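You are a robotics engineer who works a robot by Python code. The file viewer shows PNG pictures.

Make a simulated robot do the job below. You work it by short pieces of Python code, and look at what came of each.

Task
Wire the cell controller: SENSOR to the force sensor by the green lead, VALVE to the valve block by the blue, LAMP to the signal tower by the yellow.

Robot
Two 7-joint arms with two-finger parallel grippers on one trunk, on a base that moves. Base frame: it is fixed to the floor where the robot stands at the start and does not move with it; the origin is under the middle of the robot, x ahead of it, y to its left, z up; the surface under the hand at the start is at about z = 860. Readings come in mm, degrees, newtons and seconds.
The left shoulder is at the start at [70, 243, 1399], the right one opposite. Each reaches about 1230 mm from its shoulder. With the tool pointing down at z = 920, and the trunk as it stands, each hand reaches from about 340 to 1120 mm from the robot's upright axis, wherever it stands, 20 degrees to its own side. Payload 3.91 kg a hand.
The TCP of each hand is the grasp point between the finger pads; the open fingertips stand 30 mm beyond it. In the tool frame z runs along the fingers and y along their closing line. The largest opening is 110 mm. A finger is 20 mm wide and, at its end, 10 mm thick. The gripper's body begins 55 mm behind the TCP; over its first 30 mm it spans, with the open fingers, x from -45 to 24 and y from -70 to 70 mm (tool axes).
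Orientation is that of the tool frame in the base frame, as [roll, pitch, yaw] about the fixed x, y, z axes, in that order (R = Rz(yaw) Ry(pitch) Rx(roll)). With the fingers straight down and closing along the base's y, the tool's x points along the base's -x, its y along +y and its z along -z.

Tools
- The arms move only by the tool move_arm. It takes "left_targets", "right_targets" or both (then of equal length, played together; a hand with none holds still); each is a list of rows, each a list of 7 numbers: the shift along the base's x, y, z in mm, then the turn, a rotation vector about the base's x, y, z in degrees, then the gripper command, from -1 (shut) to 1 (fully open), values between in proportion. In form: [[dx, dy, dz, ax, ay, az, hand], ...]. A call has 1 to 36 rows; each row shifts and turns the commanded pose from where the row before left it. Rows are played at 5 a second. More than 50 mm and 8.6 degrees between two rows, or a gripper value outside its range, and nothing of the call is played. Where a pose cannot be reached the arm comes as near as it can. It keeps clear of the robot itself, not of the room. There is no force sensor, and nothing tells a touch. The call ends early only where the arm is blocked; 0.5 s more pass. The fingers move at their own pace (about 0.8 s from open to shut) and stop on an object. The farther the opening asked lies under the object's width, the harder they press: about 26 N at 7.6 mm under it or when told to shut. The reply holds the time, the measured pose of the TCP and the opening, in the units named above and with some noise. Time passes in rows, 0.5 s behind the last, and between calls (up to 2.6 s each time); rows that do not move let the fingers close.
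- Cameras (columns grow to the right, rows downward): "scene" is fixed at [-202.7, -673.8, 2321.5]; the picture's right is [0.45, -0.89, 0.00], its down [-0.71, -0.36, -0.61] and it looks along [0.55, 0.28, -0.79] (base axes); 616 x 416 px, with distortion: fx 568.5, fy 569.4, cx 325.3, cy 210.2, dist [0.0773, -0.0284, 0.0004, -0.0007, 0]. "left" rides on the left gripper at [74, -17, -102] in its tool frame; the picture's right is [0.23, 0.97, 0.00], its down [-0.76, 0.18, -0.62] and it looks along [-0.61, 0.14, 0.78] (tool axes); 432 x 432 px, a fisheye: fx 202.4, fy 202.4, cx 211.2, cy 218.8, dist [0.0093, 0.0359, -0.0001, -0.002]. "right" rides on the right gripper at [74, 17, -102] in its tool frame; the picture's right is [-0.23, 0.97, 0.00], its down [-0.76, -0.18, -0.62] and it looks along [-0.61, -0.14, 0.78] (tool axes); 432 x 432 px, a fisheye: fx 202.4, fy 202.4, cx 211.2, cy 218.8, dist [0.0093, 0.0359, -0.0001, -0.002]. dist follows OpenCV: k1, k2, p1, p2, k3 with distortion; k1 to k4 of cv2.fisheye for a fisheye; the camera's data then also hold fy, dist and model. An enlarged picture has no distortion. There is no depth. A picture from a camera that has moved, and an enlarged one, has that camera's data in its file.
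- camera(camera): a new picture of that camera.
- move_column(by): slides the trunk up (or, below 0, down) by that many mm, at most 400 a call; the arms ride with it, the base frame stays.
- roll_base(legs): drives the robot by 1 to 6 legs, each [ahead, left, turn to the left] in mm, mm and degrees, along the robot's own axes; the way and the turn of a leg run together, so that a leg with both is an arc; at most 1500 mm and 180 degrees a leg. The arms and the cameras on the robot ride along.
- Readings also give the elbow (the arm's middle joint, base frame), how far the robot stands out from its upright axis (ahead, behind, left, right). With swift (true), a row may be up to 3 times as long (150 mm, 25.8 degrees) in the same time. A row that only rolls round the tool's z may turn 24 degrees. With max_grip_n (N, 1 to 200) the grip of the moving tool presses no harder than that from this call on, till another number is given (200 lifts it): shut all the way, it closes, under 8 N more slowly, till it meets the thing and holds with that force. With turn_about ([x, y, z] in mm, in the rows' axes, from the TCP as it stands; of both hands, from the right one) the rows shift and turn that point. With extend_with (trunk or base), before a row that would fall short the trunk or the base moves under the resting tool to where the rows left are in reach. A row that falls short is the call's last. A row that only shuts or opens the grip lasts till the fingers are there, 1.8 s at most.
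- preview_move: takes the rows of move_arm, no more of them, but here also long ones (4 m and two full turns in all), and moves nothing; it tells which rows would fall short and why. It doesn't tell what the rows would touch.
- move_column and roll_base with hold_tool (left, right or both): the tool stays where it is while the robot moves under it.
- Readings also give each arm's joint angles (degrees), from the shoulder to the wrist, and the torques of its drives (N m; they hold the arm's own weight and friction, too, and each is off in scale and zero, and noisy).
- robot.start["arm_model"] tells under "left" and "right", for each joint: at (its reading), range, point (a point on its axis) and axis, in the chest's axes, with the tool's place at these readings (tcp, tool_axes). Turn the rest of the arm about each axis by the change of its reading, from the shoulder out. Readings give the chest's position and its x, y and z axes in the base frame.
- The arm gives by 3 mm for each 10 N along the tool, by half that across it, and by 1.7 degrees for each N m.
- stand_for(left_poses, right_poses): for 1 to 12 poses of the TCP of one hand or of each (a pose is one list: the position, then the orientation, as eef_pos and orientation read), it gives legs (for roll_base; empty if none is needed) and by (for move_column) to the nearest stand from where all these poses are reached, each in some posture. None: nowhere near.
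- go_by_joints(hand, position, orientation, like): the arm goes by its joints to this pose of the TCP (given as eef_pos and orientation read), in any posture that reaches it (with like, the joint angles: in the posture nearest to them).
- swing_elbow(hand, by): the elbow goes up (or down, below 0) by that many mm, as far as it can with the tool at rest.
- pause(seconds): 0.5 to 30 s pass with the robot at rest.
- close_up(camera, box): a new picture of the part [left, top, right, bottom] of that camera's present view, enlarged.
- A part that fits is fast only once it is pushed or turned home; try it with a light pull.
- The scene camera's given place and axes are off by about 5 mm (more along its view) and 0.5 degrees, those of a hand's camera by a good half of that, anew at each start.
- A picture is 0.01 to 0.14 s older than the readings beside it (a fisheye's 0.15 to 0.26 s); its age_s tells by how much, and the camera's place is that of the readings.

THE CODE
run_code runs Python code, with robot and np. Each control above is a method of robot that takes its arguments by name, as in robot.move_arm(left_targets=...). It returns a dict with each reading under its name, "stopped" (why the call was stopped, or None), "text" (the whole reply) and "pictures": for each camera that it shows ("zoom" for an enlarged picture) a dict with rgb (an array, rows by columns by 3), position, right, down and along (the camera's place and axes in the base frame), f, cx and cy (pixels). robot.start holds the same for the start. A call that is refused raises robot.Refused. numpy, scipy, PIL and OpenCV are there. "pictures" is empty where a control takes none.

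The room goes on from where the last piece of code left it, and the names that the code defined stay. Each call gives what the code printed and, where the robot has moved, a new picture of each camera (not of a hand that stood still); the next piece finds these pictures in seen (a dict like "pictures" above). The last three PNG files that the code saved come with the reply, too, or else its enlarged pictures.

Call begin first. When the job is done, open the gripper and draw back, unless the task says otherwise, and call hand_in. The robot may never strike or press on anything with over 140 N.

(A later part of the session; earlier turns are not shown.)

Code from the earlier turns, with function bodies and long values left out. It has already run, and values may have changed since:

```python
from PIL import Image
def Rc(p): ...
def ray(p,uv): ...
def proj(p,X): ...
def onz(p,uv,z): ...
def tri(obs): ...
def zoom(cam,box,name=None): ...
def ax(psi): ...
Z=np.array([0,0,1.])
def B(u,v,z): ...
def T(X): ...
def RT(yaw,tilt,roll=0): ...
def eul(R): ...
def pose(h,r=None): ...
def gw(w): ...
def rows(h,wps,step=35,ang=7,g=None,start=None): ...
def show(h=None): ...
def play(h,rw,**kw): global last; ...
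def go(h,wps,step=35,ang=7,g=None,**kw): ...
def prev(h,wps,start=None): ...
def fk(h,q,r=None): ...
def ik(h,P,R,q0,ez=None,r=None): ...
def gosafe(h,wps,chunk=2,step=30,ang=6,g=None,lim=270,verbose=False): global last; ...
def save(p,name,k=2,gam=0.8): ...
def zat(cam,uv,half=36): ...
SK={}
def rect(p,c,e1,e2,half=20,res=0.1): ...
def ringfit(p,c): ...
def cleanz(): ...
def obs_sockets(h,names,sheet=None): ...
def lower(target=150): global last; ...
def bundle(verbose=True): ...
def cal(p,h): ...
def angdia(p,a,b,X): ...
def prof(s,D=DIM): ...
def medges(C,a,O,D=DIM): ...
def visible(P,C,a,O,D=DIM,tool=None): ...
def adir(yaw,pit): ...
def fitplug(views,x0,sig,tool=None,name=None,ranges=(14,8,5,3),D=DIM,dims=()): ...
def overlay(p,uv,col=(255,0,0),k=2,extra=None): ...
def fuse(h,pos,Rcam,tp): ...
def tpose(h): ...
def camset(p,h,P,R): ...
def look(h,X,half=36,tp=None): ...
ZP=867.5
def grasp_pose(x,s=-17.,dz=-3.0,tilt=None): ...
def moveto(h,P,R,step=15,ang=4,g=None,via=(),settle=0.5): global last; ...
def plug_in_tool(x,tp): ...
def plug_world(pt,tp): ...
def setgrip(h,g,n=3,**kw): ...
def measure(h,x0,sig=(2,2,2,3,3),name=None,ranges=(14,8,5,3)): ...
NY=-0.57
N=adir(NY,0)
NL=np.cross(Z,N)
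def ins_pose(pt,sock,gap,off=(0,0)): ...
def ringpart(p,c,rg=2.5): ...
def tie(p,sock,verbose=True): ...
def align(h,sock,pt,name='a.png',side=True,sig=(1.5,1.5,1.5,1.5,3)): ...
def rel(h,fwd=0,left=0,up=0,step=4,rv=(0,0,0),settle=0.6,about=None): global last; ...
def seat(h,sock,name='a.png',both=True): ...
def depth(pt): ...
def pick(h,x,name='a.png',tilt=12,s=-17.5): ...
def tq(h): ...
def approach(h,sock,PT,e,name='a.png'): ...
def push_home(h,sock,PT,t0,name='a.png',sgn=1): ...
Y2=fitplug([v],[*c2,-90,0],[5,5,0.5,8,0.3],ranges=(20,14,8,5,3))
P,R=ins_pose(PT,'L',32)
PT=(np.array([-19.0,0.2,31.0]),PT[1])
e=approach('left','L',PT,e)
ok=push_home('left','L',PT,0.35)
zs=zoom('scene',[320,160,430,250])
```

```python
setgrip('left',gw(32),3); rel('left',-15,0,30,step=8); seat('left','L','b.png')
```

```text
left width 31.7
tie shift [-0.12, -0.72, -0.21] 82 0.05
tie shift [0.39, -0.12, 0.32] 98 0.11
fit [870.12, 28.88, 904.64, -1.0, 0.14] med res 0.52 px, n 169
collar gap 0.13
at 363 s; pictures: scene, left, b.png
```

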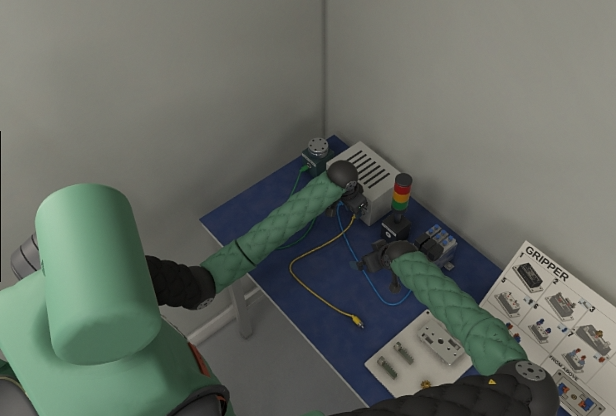

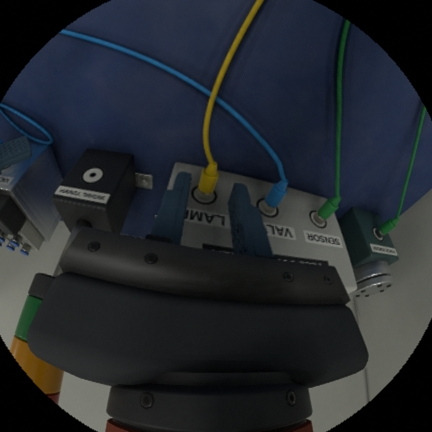

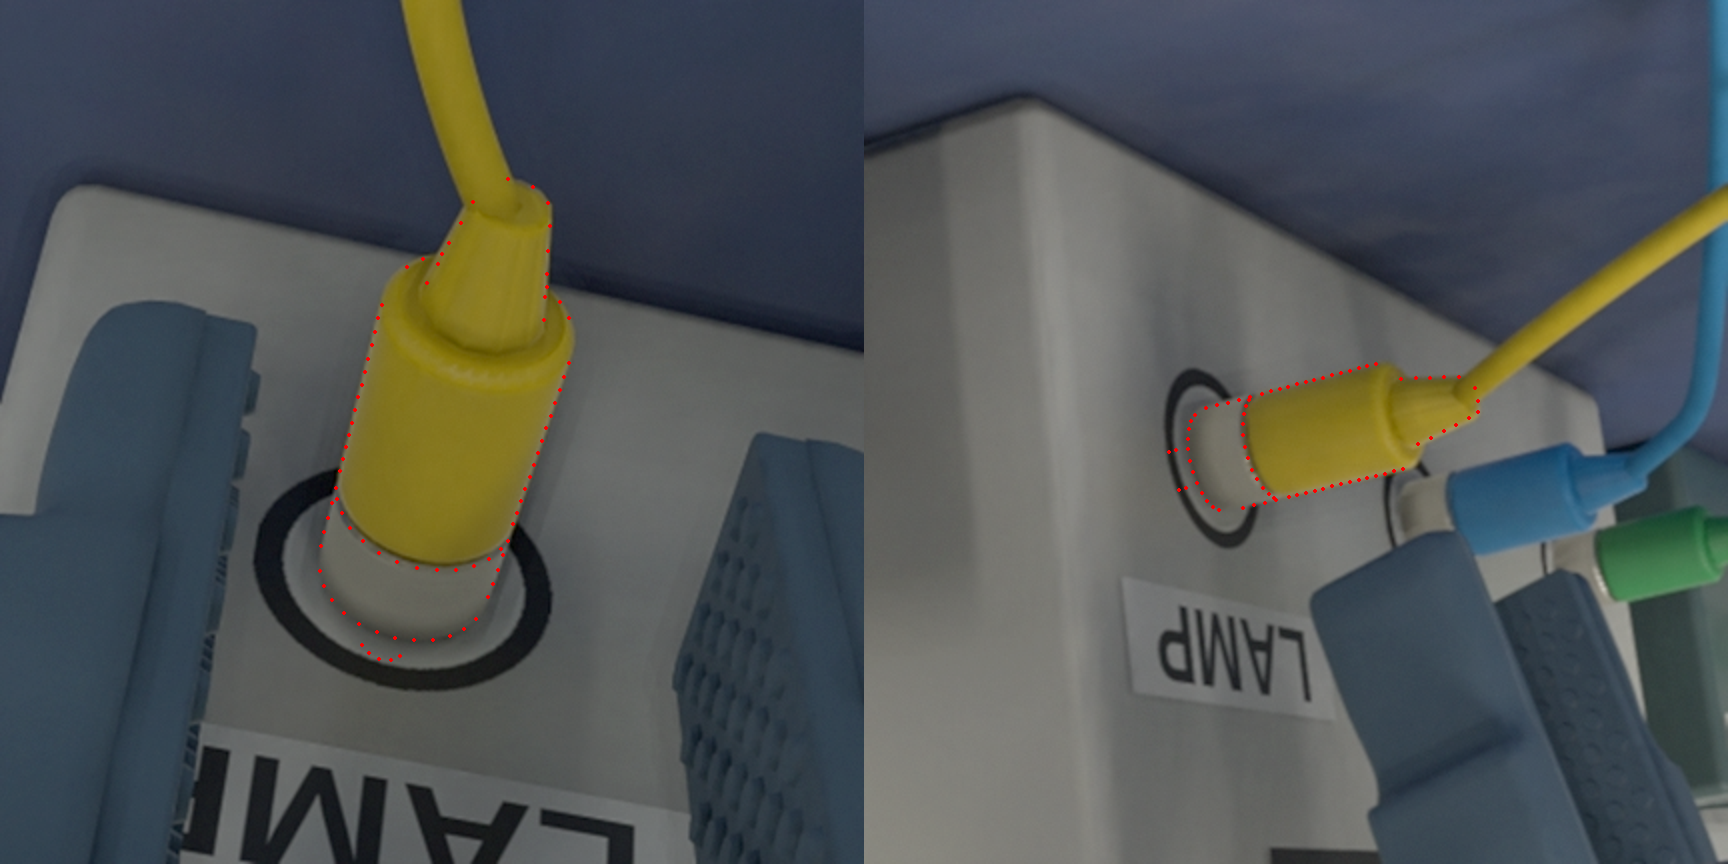

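```python
gosafe('right',[(B(750,-160,1005),RT(76,38)),(B(730,-400,1020),RT(74,38))],step=25)
gosafe('left',[(B(785,25,990),RT(0,15)),(B(700,-100,985),RT(-45,15)),(B(614,-205,945),RT(-92,16))],step=25,ang=7)
last=robot.pause(seconds=0.6)
Y2[2]=ZP
v=look('left',B(*Y2[:3])-adir(Y2[3],0)*15)
Y2=fitplug([v],Y2,[5,5,0.5,8,0.3],name='a.png',ranges=(25,14,8,5,3)); cleanz()
```

```text
right uvz [ 730.  -401.1 1020.2] yaw 74.5 tilt 38.2 roll -0.2 w 109.7 q [  78.1   51.6 -107.9  105.6   93.6  -30.4  -30. ] elb [ 418.9 -877.5 1384.9]
left uvz [ 617.4 -202.6  944.4] yaw -91.9 tilt 16.1 roll 0.0 w 31.7 q [  15.8   17.6  -34.2  110.5   37.5 -101.1  -46.9] elb [241.5 153.4 972.2]
fit [612.81, -236.61, 867.39, -92.28, 0.19] med res 0.42 px, n 90
at 376 s; pictures: scene, right, left, a.png
```

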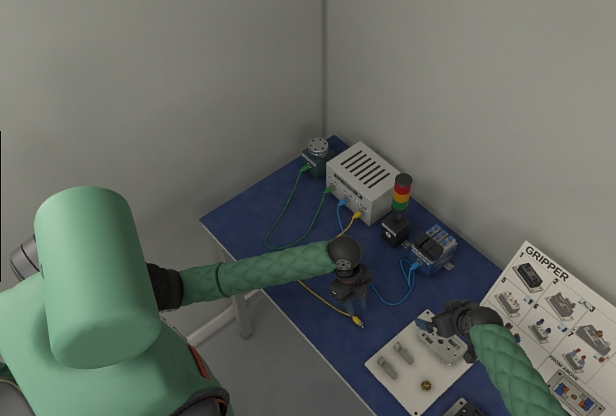

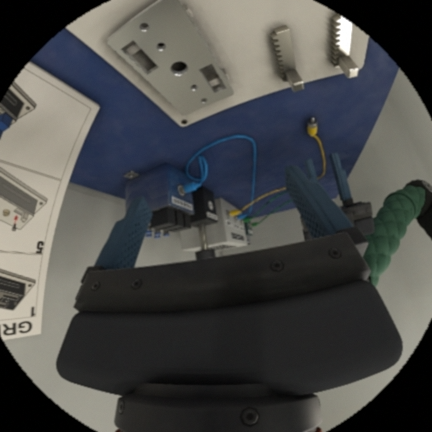

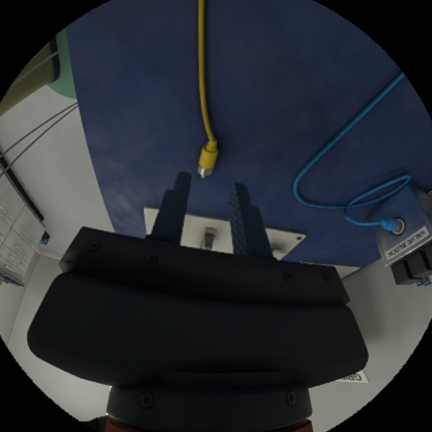

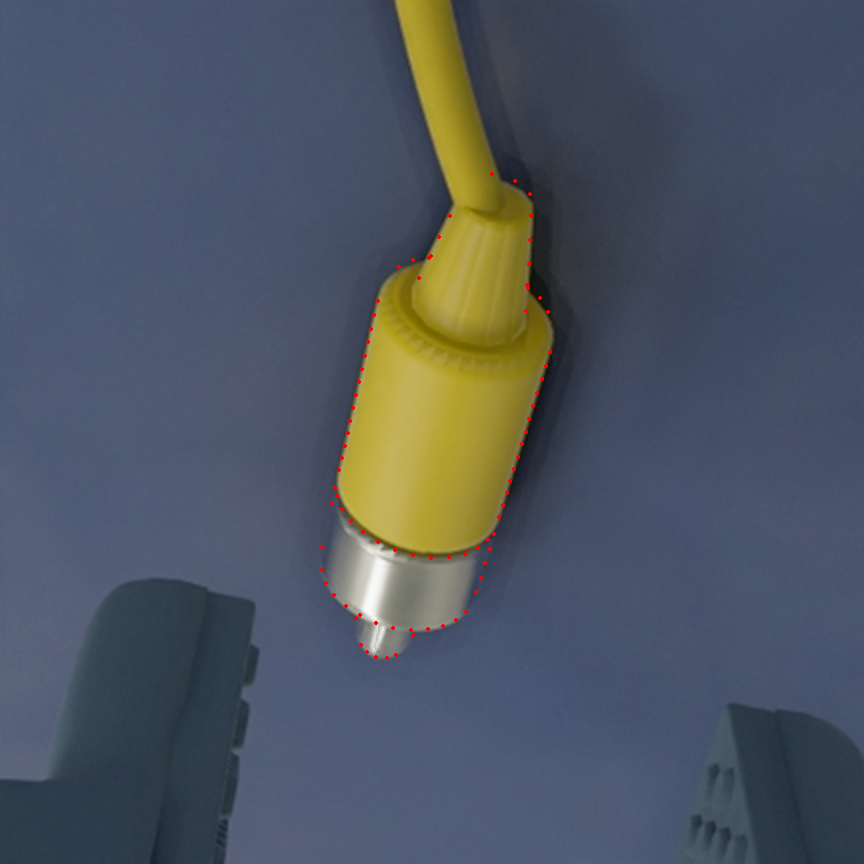

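```python
Y2[2]=ZP
PT=pick('left',Y2,tilt=15.5,s=-19); print(PT)
if 12<last['left_width']<16:
    P,R=ins_pose(PT,'tw',32)
    ok=gosafe('left',[(B(700,-175,950),RT(-55,15)),(B(760,-110,948),RT(-15,15)),(P-N*20+Z*10,R)],step=20,ang=6)
    if ok:
        moveto('left',P,R,step=10)
        gosafe('right',[(B(745,-300,1000),RT(76,38)),(B(752,-255,965),RT(77,38))],step=25)
        last=robot.pause(seconds=0.6)
        x,ptn,e=align('left','tw',PT,'b.png')
```

```text
left uvz [ 612.6 -210.8  905.1] yaw -92.4 tilt 15.7 roll 0.1 w 31.7 q [ 14.7  17.6 -36.  107.5  35.8 -97.3 -48.3] elb [233.8 153.  971.5]
fit [612.3, -237.47, 867.61, -92.34, 0.61] med res 0.45 px, n 90
in tool [-15.2, -0.07, 43.63] pitch in tool 15.08 side 0.01
left uvz [ 613.5 -210.4  891.7] yaw -92.4 tilt 15.7 roll 0.1 w 31.7 q [ 13.9  17.4 -35.8 106.5  35.1 -96.2 -49.3] elb [227.1 153.3 970. ]
fit [612.91, -237.67, 867.75, -92.38, 0.67] med res 0.49 px, n 90
in tool [-19.58, 1.01, 31.25] pitch in tool 15.01 side -0.05
axis depth 26.00 want 25.09 [22.32, 1.22, 7.45, 16.98, 0.4, 0.42, -0.41]
fit [613.28, -237.64, 867.7, -92.33, 0.76] med res 0.44 px, n 89
in tool [-19.7, 0.79, 30.48] pitch in tool 14.80 side -0.01
axis depth 25.28 [21.39, -1.14, 7.86, 14.65, 0.43, 0.53, -0.08]
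left width 19.6
left width 13.7
left uvz [ 613.  -211.8  929.8] yaw -92.2 tilt 15.5 roll -0.1 w 13.7 q [  15.4   17.4  -35.4  109.3   36.4 -100.   -47.3] elb [240.5 151.7 972.5]
fit [612.85, -240.8, 904.09, -91.99, 0.98] med res 0.75 px, n 33
in tool [-21.49, 0.63, 33.13] pitch in tool 14.54 side 0.32
(array([-20.3,   0.2,  30.5]), array([-1. ,  0. ,  0.3]))
left uvz [789.  -85.6 939.4] yaw -0.8 tilt 14.7 roll 0.5 w 13.7 q [ 18.1   4.1 -13.7  96.5   4.6 -98.3  13.6] elb [273.1  40.3 968.8]
left uvz [809.9 -86.9 928.5] yaw -0.5 tilt 14.7 roll -0.3 w 13.7 q [ 19.8   3.5 -13.4  92.7   4.9 -96.2  13.7] elb [290.5  36.5 976.4]
right uvz [ 753.9 -254.6  964.8] yaw 76.9 tilt 37.9 roll 0.2 w 109.7 q [  75.6   35.7 -109.2   97.3   85.9  -27.8  -19.1] elb [ 506.5 -763.7 1344.6]
tie shift [0.3, -1.55, 0.21] 56 0.03
tie shift [-1.07, 0.53, -0.22] 120 0.05
fit [838.7, -88.6, 902.68, -1.1, -0.98] med res 0.40 px, n 74
tip: gap 21.19 left -1.07 up -1.68 | yaw -0.53 pitch -0.98 | in tool [-20.58, -0.0, 31.7] 15.7
at 396 s; pictures: scene, right, left, a.png, b.png
```

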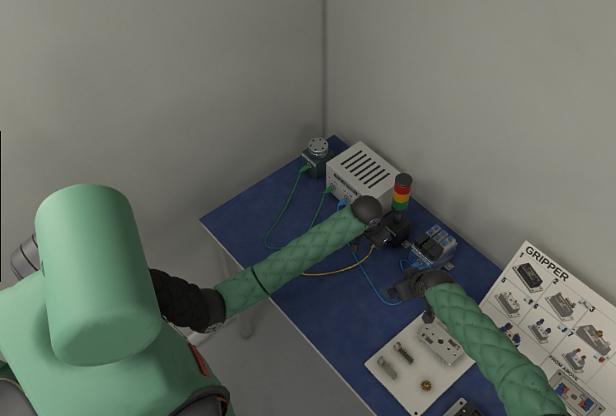

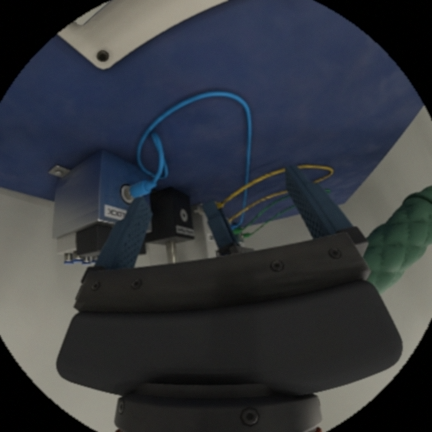

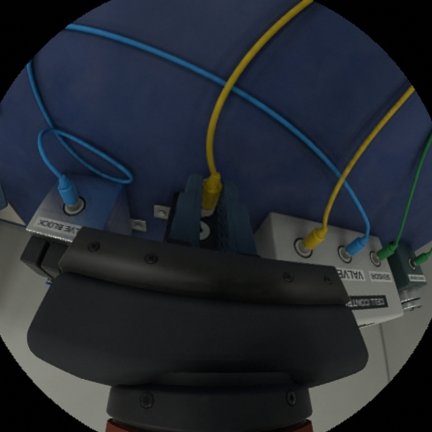

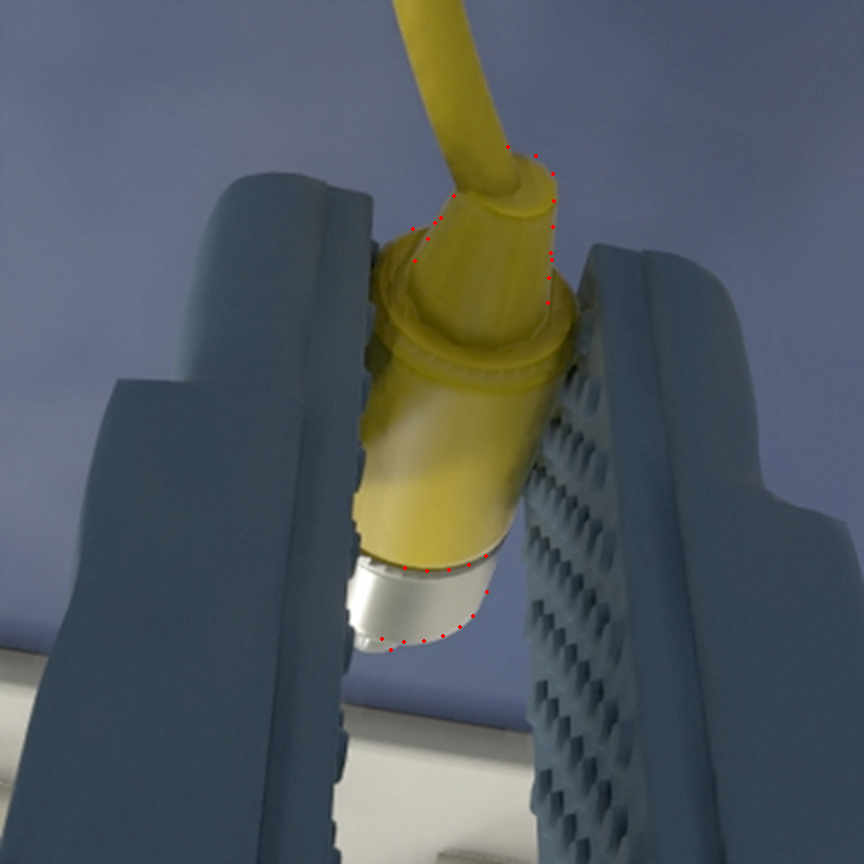

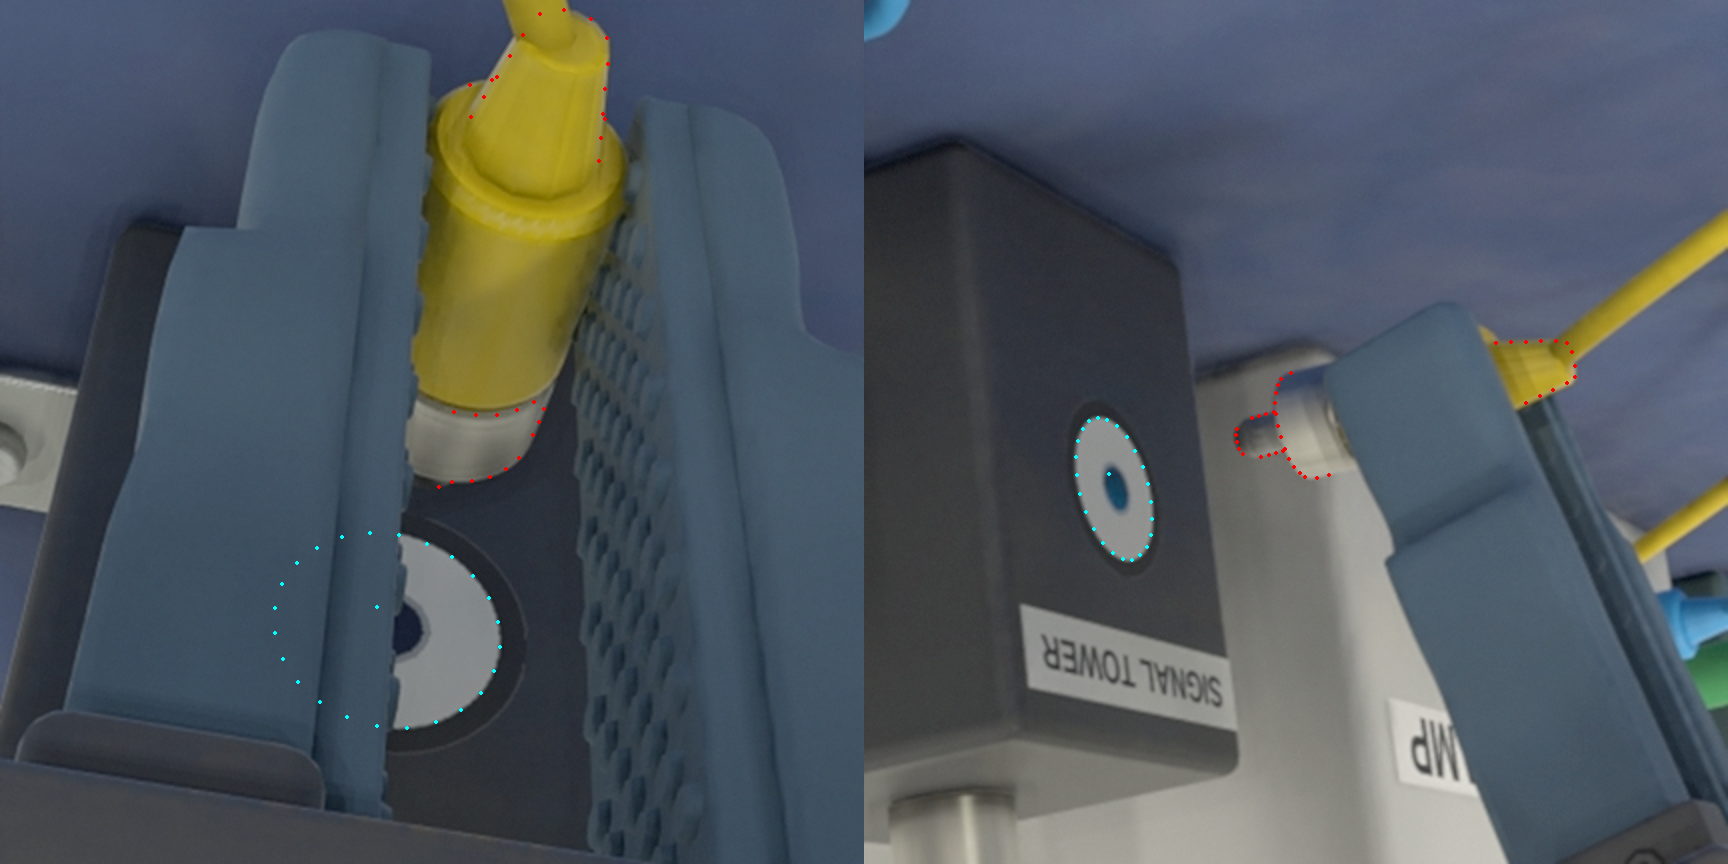

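```python
PT=(np.array([-20.6,0.15,31.6]),np.array([-np.cos(np.radians(15.5)),0,np.sin(np.radians(15.5))]))
rel('left',rv=-NL*1.0)
x,ptn,e=align('left','tw',PT,'tmp.jpg')
e=approach('left','tw',PT,e)
zs=zoom('scene',[335,165,445,255]); save(zs,'c.png',1); cleanz()
```

```text
tie shift [-0.01, 0.08, -0.0] 57 0.03
tie shift [-0.24, -0.04, -0.54] 120 0.1
fit [839.25, -88.56, 903.39, -1.14, 0.16] med res 0.29 px, n 73
tip: gap 20.63 left -1.03 up -0.79 | yaw -0.57 pitch 0.16 | in tool [-21.04, 0.1, 32.35] 15.6
tie shift [-0.22, -0.1, -0.32] 41 0.02
tie shift [-0.45, 0.1, -0.47] 120 0.08
fit [852.65, -87.5, 904.54, -0.69, 0.22] med res 0.58 px, n 71
tip: gap 7.24 left 0.23 up 0.37 | yaw -0.12 pitch 0.22 | in tool [-20.56, 0.01, 31.73] 15.5
tie shift [-0.09, -0.0, -0.13] 41 0.02
tie shift [-0.48, 0.11, -0.49] 108 0.08
fit [856.84, -88.0, 904.09, -1.05, 0.38] med res 0.64 px, n 68
tip: gap 3.05 left -0.29 up -0.06 | yaw -0.48 pitch 0.38 | in tool [-21.0, -0.0, 32.36] 15.3
tq free [31.45, -1.36, 1.99, 15.4, 0.14, 0.41, -0.39]
tie shift [-0.24, -0.21, -0.34] 40 0.02
tie shift [-0.37, 0.03, -0.53] 93 0.1
fit [862.16, -87.89, 904.16, -0.61, 0.89] med res 0.62 px, n 71
tip: gap -2.27 left -0.06 up 0.10 | yaw -0.04 pitch 0.89 | in tool [-20.97, 0.33, 32.04] 14.5
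tq [36.42, -1.5, 2.66, 15.59, 0.08, 1.41, -0.28]
at 402 s; pictures: scene, left, a.png, c.png
```

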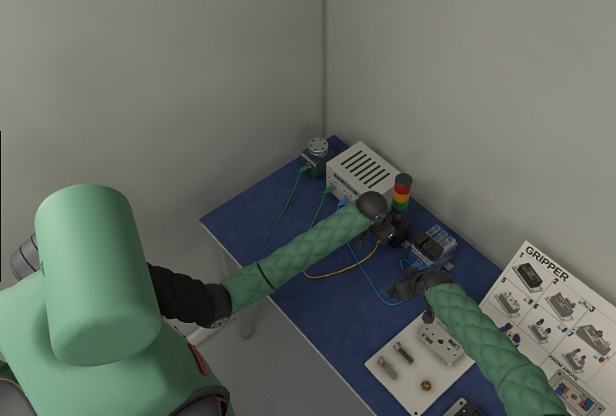

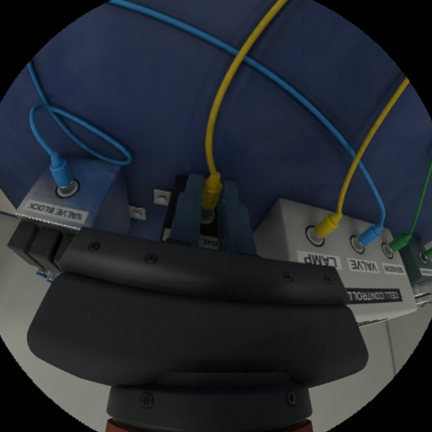

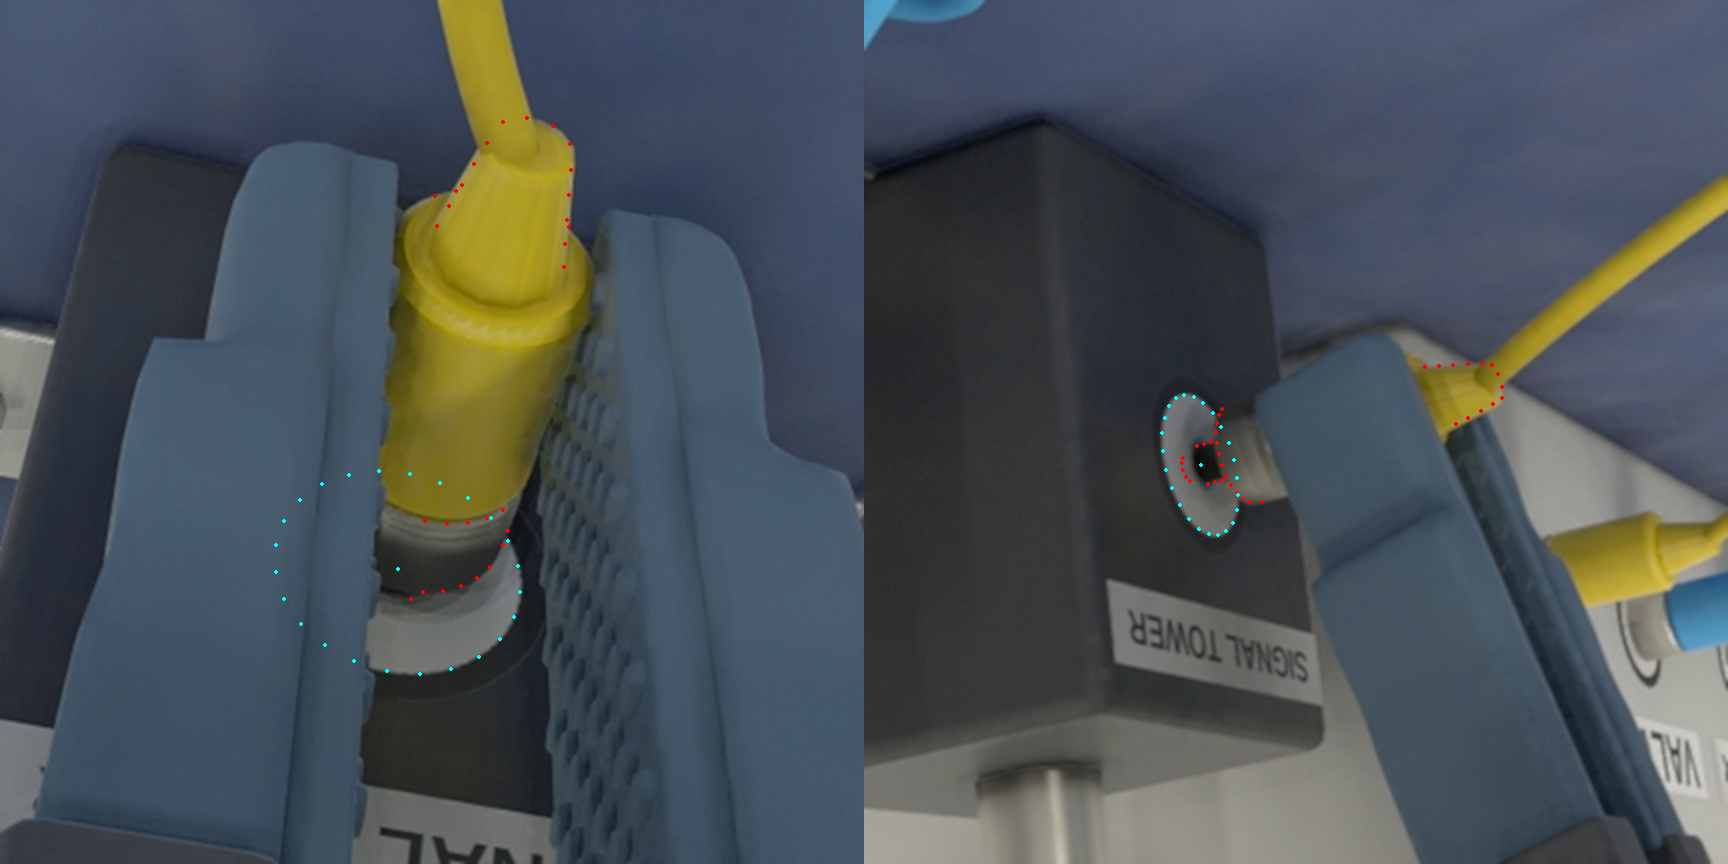

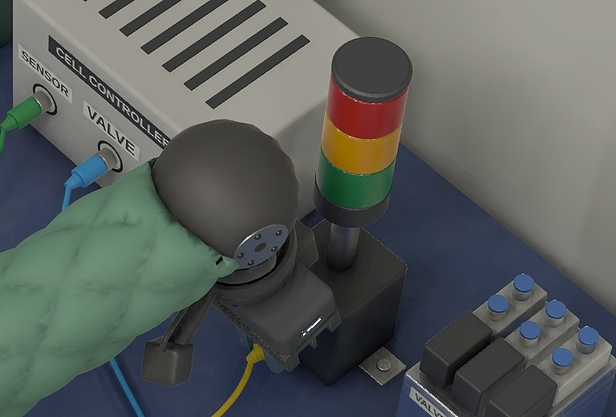

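```python
ok=push_home('left','tw',PT,0.35); print(ok)
if ok:
    setgrip('left',gw(32),3); rel('left',-15,0,30,step=8); seat('left','tw','b.png')
```

```text
tie shift [-0.43, 0.55, -0.46] 43 0.02
tie shift [-0.37, 0.02, -0.56] 88 0.09
fit [864.11, -87.99, 904.15, -0.73, 0.53] med res 0.53 px, n 70
tip: gap -4.22 left -0.15 up 0.03 | yaw -0.16 pitch 0.53 | in tool [-20.89, 0.21, 31.79] 14.7
   push 2.3 None
tie shift [-0.14, 0.09, -0.16] 33 0.02
tie shift [-0.4, -0.02, -0.72] 85 0.1
fit [867.9, -88.06, 904.47, -0.64, 1.34] med res 0.47 px, n 64
tip: gap -8.01 left -0.17 up 0.48 | yaw -0.07 pitch 1.34 | in tool [-21.19, 0.3, 31.82] 14.0
   push 1.9 None
tie shift [-0.11, 0.1, -0.12] 31 0.02
tie shift [0.42, -0.24, 0.01] 85 0.13
fit [868.72, -87.95, 904.22, -0.43, 0.54] med res 0.29 px, n 63
tip: gap -8.83 left -0.02 up 0.10 | yaw 0.14 pitch 0.54 | in tool [-20.78, 0.31, 31.56] 14.6
   push 3.05 None
tie shift [-0.15, -0.11, -0.2] 31 0.03
tie shift [0.52, -0.31, -0.05] 85 0.13
fit [868.57, -88.03, 904.43, -0.65, 0.83] med res 0.51 px, n 61
tip: gap -8.68 left -0.13 up 0.36 | yaw -0.08 pitch 0.83 | in tool [-21.3, 0.37, 32.15] 14.2
   push 3.81 None
tie shift [-0.01, -0.45, -0.08] 31 0.03
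tie shift [0.02, 0.12, 0.39] 85 0.11
fit [868.78, -87.96, 904.17, -0.73, -0.04] med res 0.30 px, n 64
tip: gap -8.89 left -0.07 up -0.04 | yaw -0.16 pitch -0.04 | in tool [-20.72, 0.3, 31.56] 14.7
   push 5.6 None
tie shift [-0.64, -0.82, -0.93] 32 0.02
tie shift [0.56, -0.2, 0.32] 84 0.13
fit [868.57, -87.97, 904.26, -0.81, 1.69] med res 0.52 px, n 64
tip: gap -8.68 left -0.10 up 0.33 | yaw -0.24 pitch 1.69 | in tool [-21.21, 0.35, 32.1] 14.3
   pull -0.24
tie shift [-0.04, -0.89, -0.17] 31 0.02
tie shift [-0.23, 0.26, 0.37] 84 0.1
fit [868.72, -88.0, 904.4, -0.75, 0.44] med res 0.38 px, n 64
tip: gap -8.83 left -0.12 up 0.26 | yaw -0.18 pitch 0.44 | in tool [-20.87, 0.21, 31.65] 14.3
   push 5.64
   rest 1.21
True
left width 31.9
tie shift [0.02, -0.29, -0.02] 85 0.07
tie shift [0.28, -0.31, -0.46] 86 0.1
fit [868.47, -88.1, 904.4, -0.89, 1.18] med res 0.55 px, n 170
collar gap 0.42
at 417 s; pictures: scene, left, a.png, b.png
```

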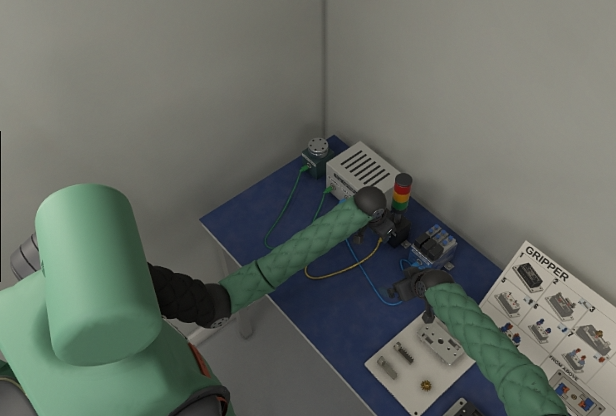

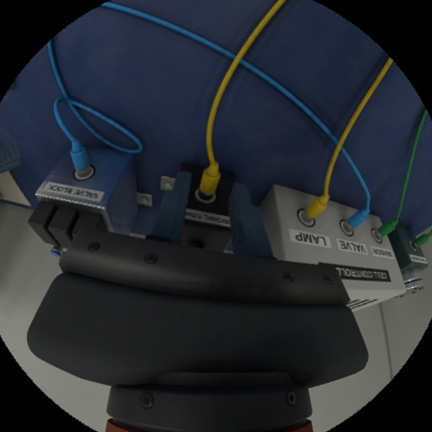

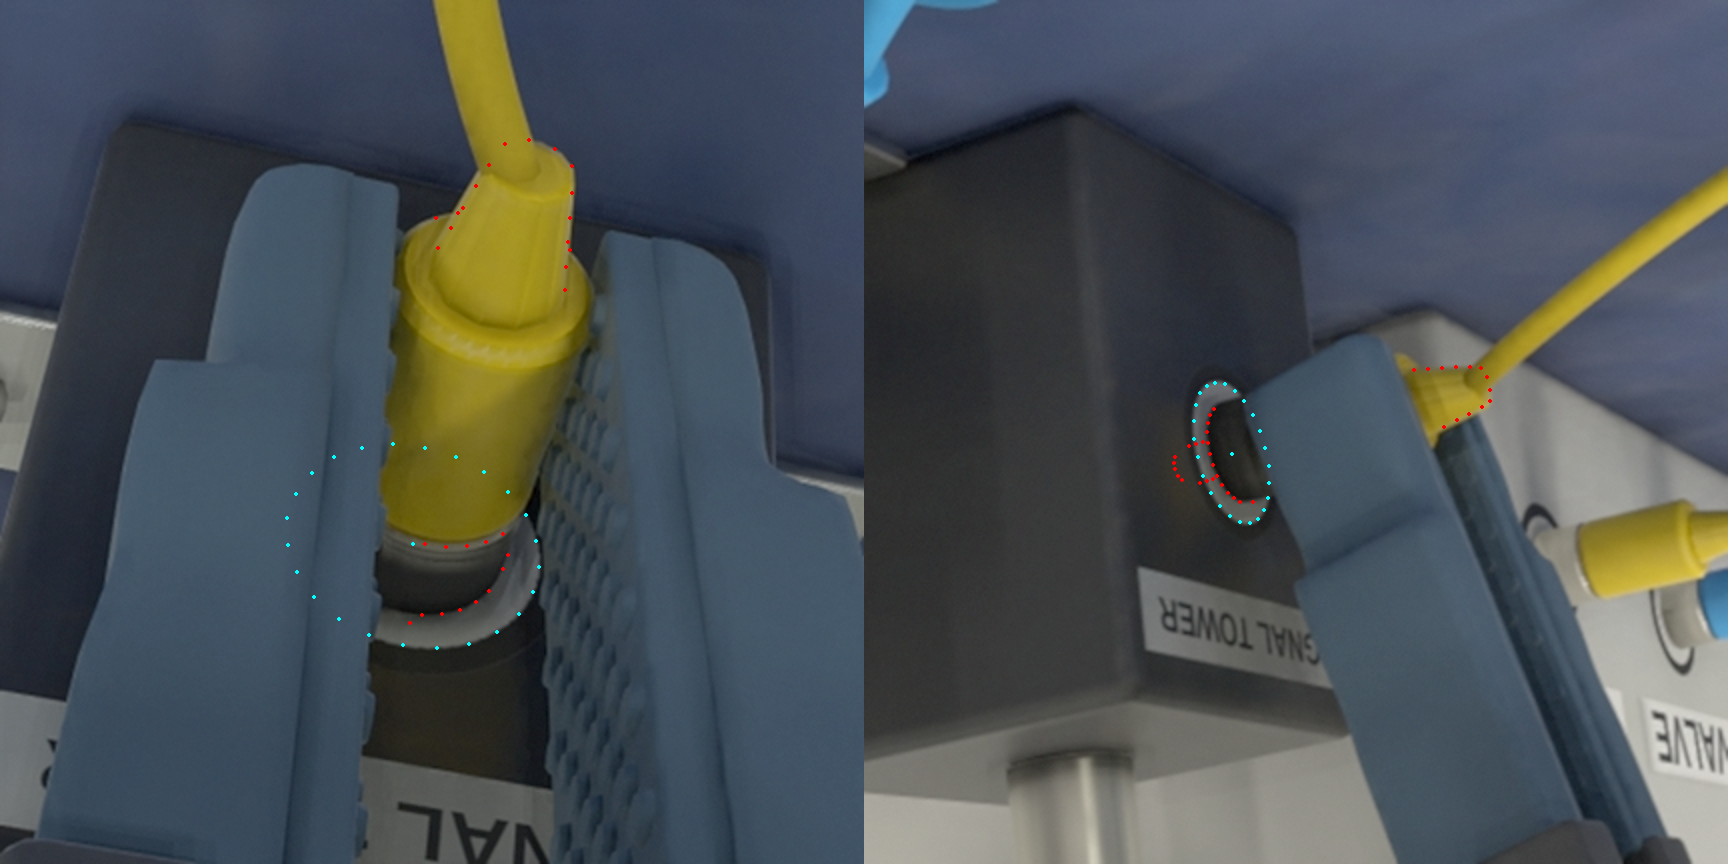

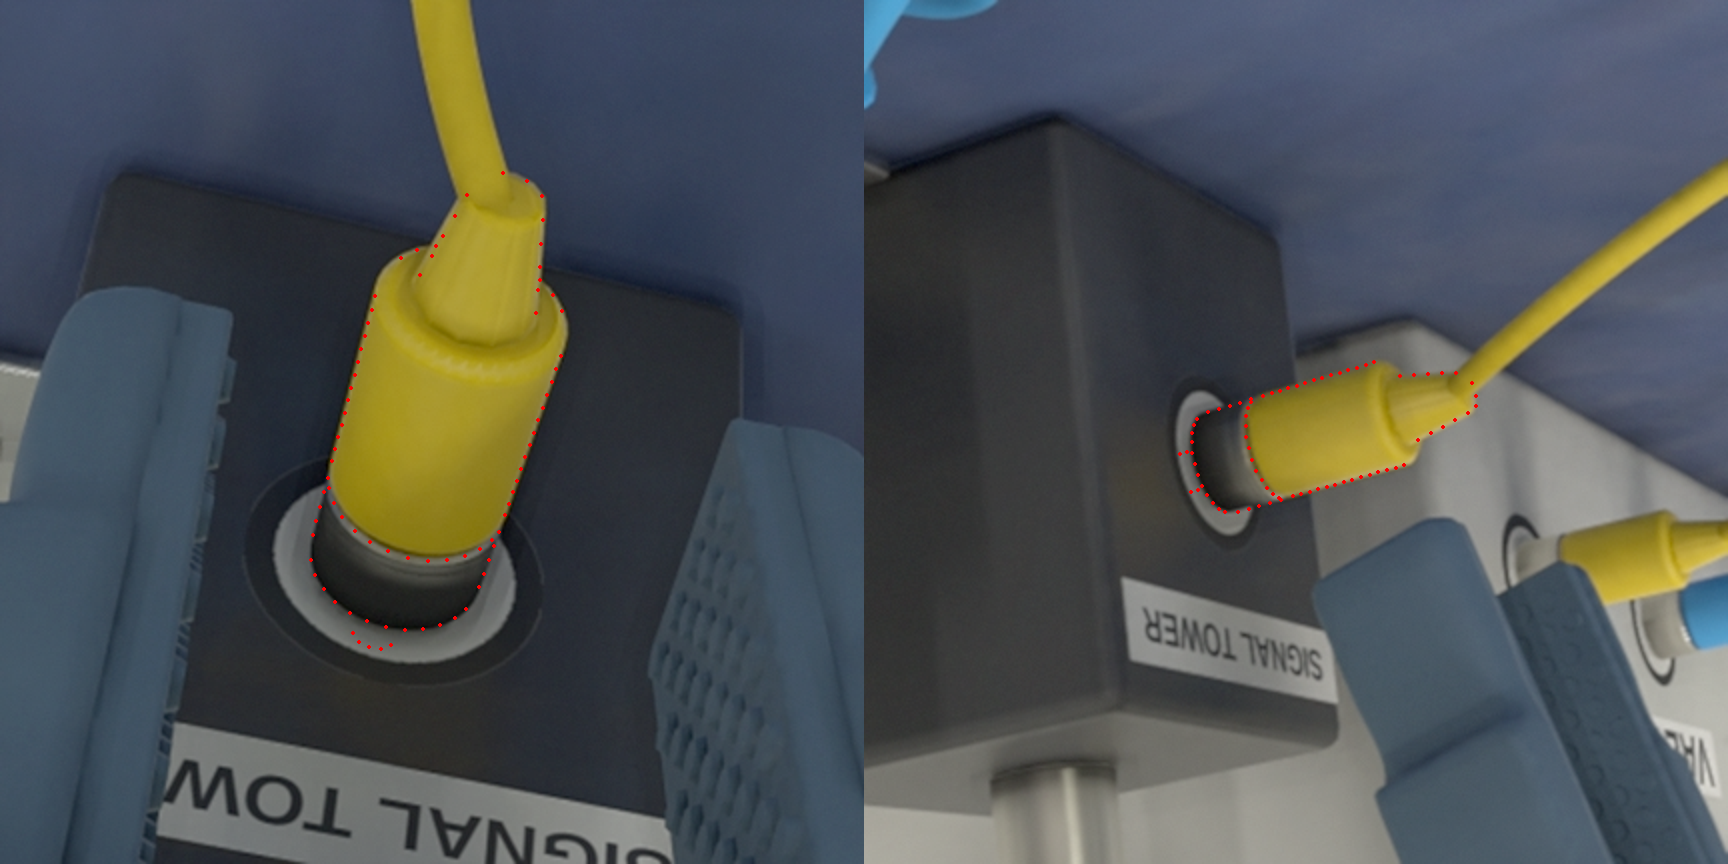

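```python
gosafe('left',[(B(770,-80,1000),RT(0,20))],step=20)
setgrip('left',1,3)
gosafe('right',[(B(735,-330,1000),RT(60,38))],step=25)
gosafe('left',[(B(735,20,1010),RT(0,28))],step=25)
last=robot.pause(seconds=3)
ims=[]
for sock in ('S','fs','V','vb','L','tw'):
    c=B(*SK[sock]); views=[tie(look(k,c-N*15),sock,False) for k in ('left','right')]
    x=fitplug(views if sock in('vb','tw','L') else views[:1],[*SK[sock],NY,0],(1,0.15,0.15,2,1),ranges=(6,4,3))
    print(sock,'collar gap %.2f'%((c-B(*x[:3]))@N))
    ims.append(np.rot90(np.clip((views[1 if sock=='vb' else 0]['rgb']/255.)**0.75*255,0,255).astype(np.uint8),2))
Image.fromarray(np.vstack([np.hstack(ims[0::2]),np.hstack(ims[1::2])])).save('a.png'); cleanz()
```

```text
left uvz [ 768.7  -82.2 1000.5] yaw 0.0 tilt 19.9 roll 0.0 w 31.9 q [  16.9    4.6  -13.5  105.1    3.5 -100.7   14.8] elb [263.4  41.5 970.7]
left width 110.1
right uvz [ 734.3 -330.4  999.5] yaw 59.9 tilt 38.0 roll -0.4 w 109.7 q [  75.3   45.4 -106.7  107.6   60.7  -30.5   13.8] elb [ 455.8 -836.6 1356.3]
left uvz [ 734.2   19.8 1010.5] yaw 0.1 tilt 28.0 roll 0.2 w 110.1 q [ 10.1  11.2  -6.8 113.5   8.1 -93.7  10.9] elb [201.9 109.4 950. ]
no ring
fit [871.5, 165.33, 904.51, -0.98, 0.83] med res 0.48 px, n 47
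S collar gap 0.39
fit [872.68, 287.5, 904.71, 0.54, -0.18] med res 0.28 px, n 94
fs collar gap 0.48
fit [870.63, 97.51, 904.33, -0.61, 1.07] med res 0.51 px, n 90
V collar gap 0.67
fit [867.99, -218.4, 903.6, -0.25, -0.19] med res 0.50 px, n 182
vb collar gap 0.30
fit [870.22, 29.05, 904.35, -0.69, 0.4] med res 0.48 px, n 171
L collar gap 0.04
no ring
fit [868.3, -88.06, 904.17, 0.43, 0.33] med res 0.41 px, n 143
tw collar gap 0.59
at 428 s; pictures: scene, right, left, a.png
```

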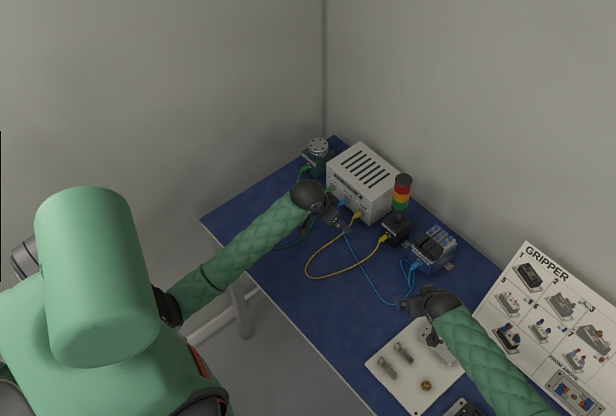

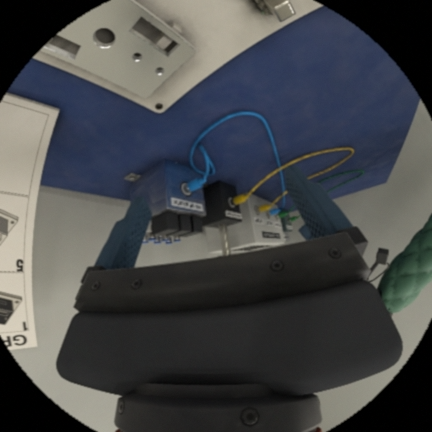

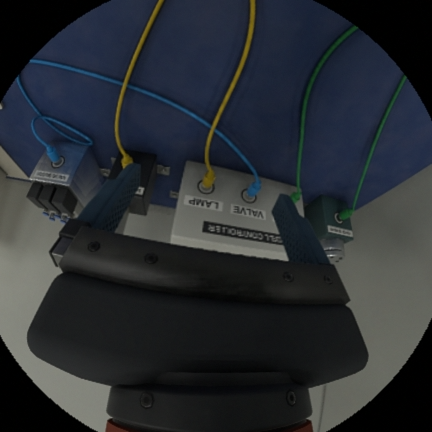

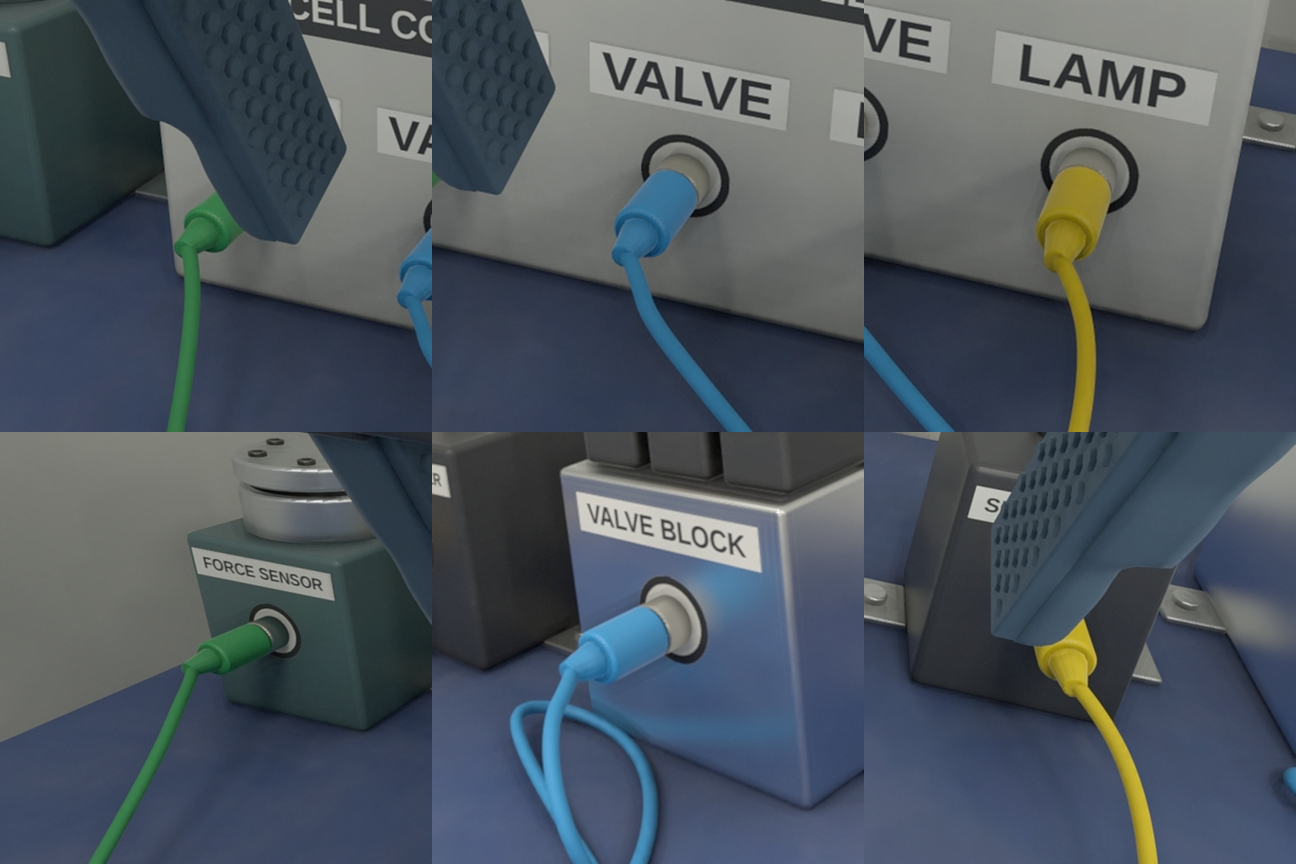

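```python
gosafe('right',[(B(660,-400,1160),RT(50,35))],step=25)
gosafe('left',[(B(690,-60,1100),RT(0,38))],step=20)
last=robot.pause(seconds=3)
ims=[]
for sock in ('S','fs','V','vb','L','tw'):
    ims.append(np.rot90(np.clip((look('left',B(*SK[sock])-N*15)['rgb']/255.)**0.75*255,0,255).astype(np.uint8),2))
Image.fromarray(np.vstack([np.hstack(ims[0::2]),np.hstack(ims[1::2])])).save('a.png')
save(zoom('scene',[240,120,490,330]),'b.png',2); cleanz()
```

```text
right uvz [ 658.9 -399.1 1163. ] yaw 49.9 tilt 34.8 roll 0.1 w 109.7 q [  84.6   58.9 -102.8  126.6   61.6  -45.4   26.7] elb [ 372.3 -921.7 1431.7]
left uvz [ 690.9  -60.5 1099.2] yaw -0.3 tilt 38.2 roll -0.2 w 110.1 q [  8.7   7.4 -12.5 125.3   0.3 -94.5  14.8] elb [187.5  69.6 944.6]
at 438 s; pictures: scene, right, left, a.png, b.png
```

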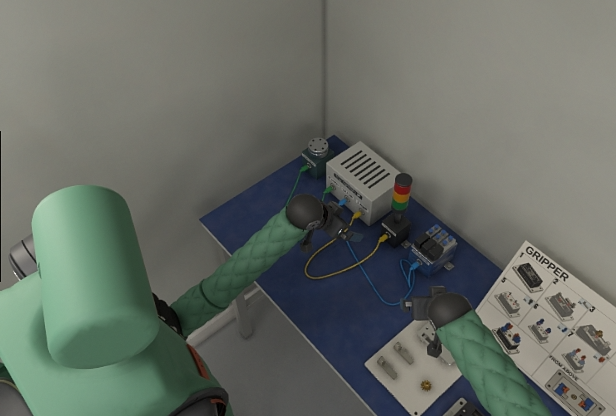

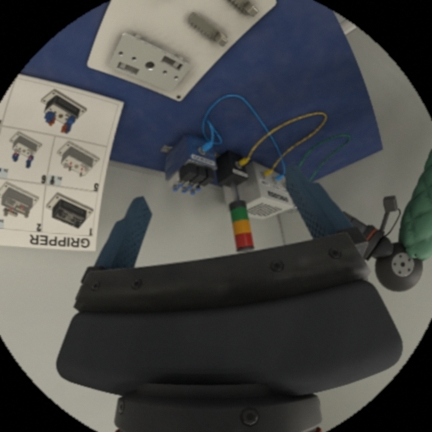

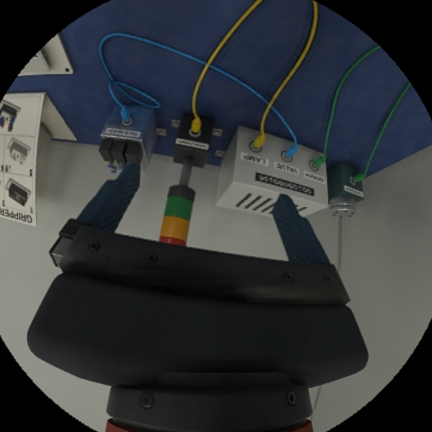

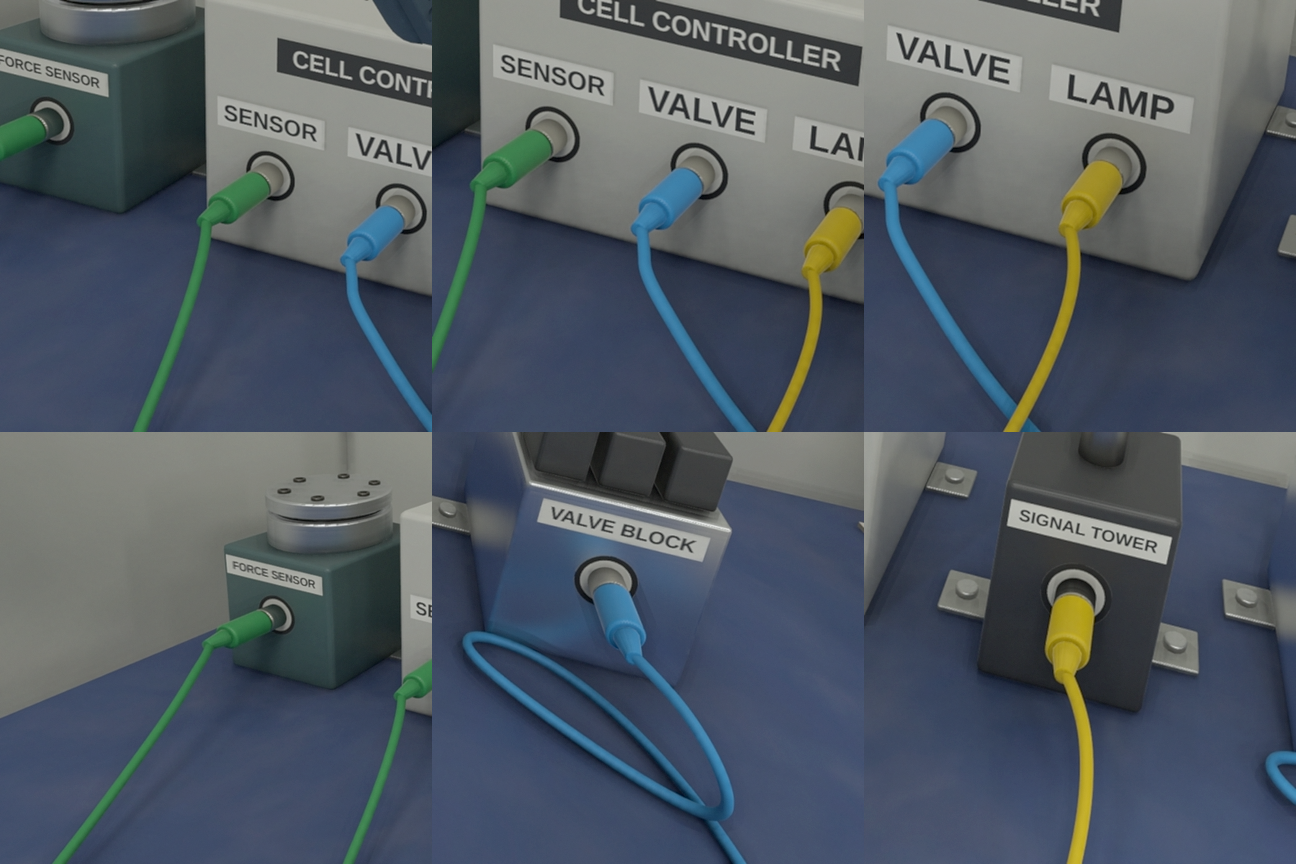

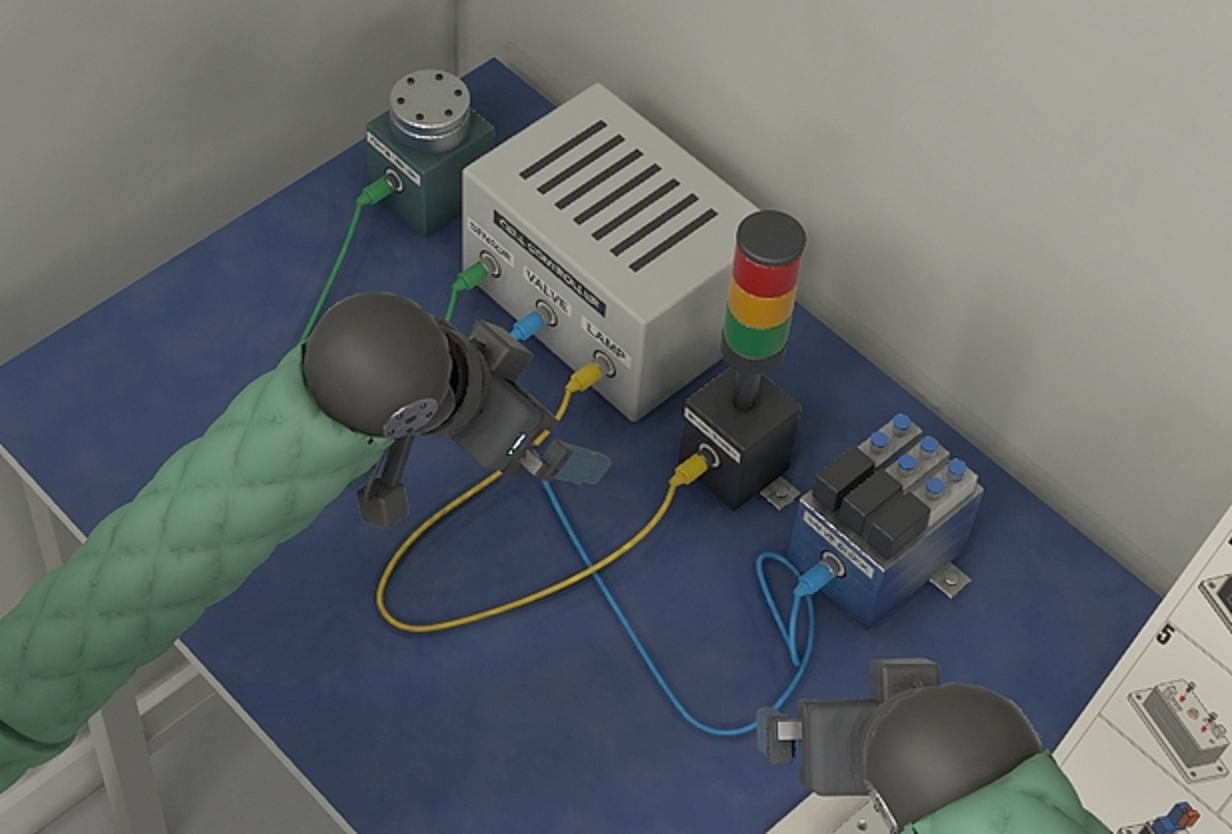

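Request:
hand_in()

```text
Handed in.
```

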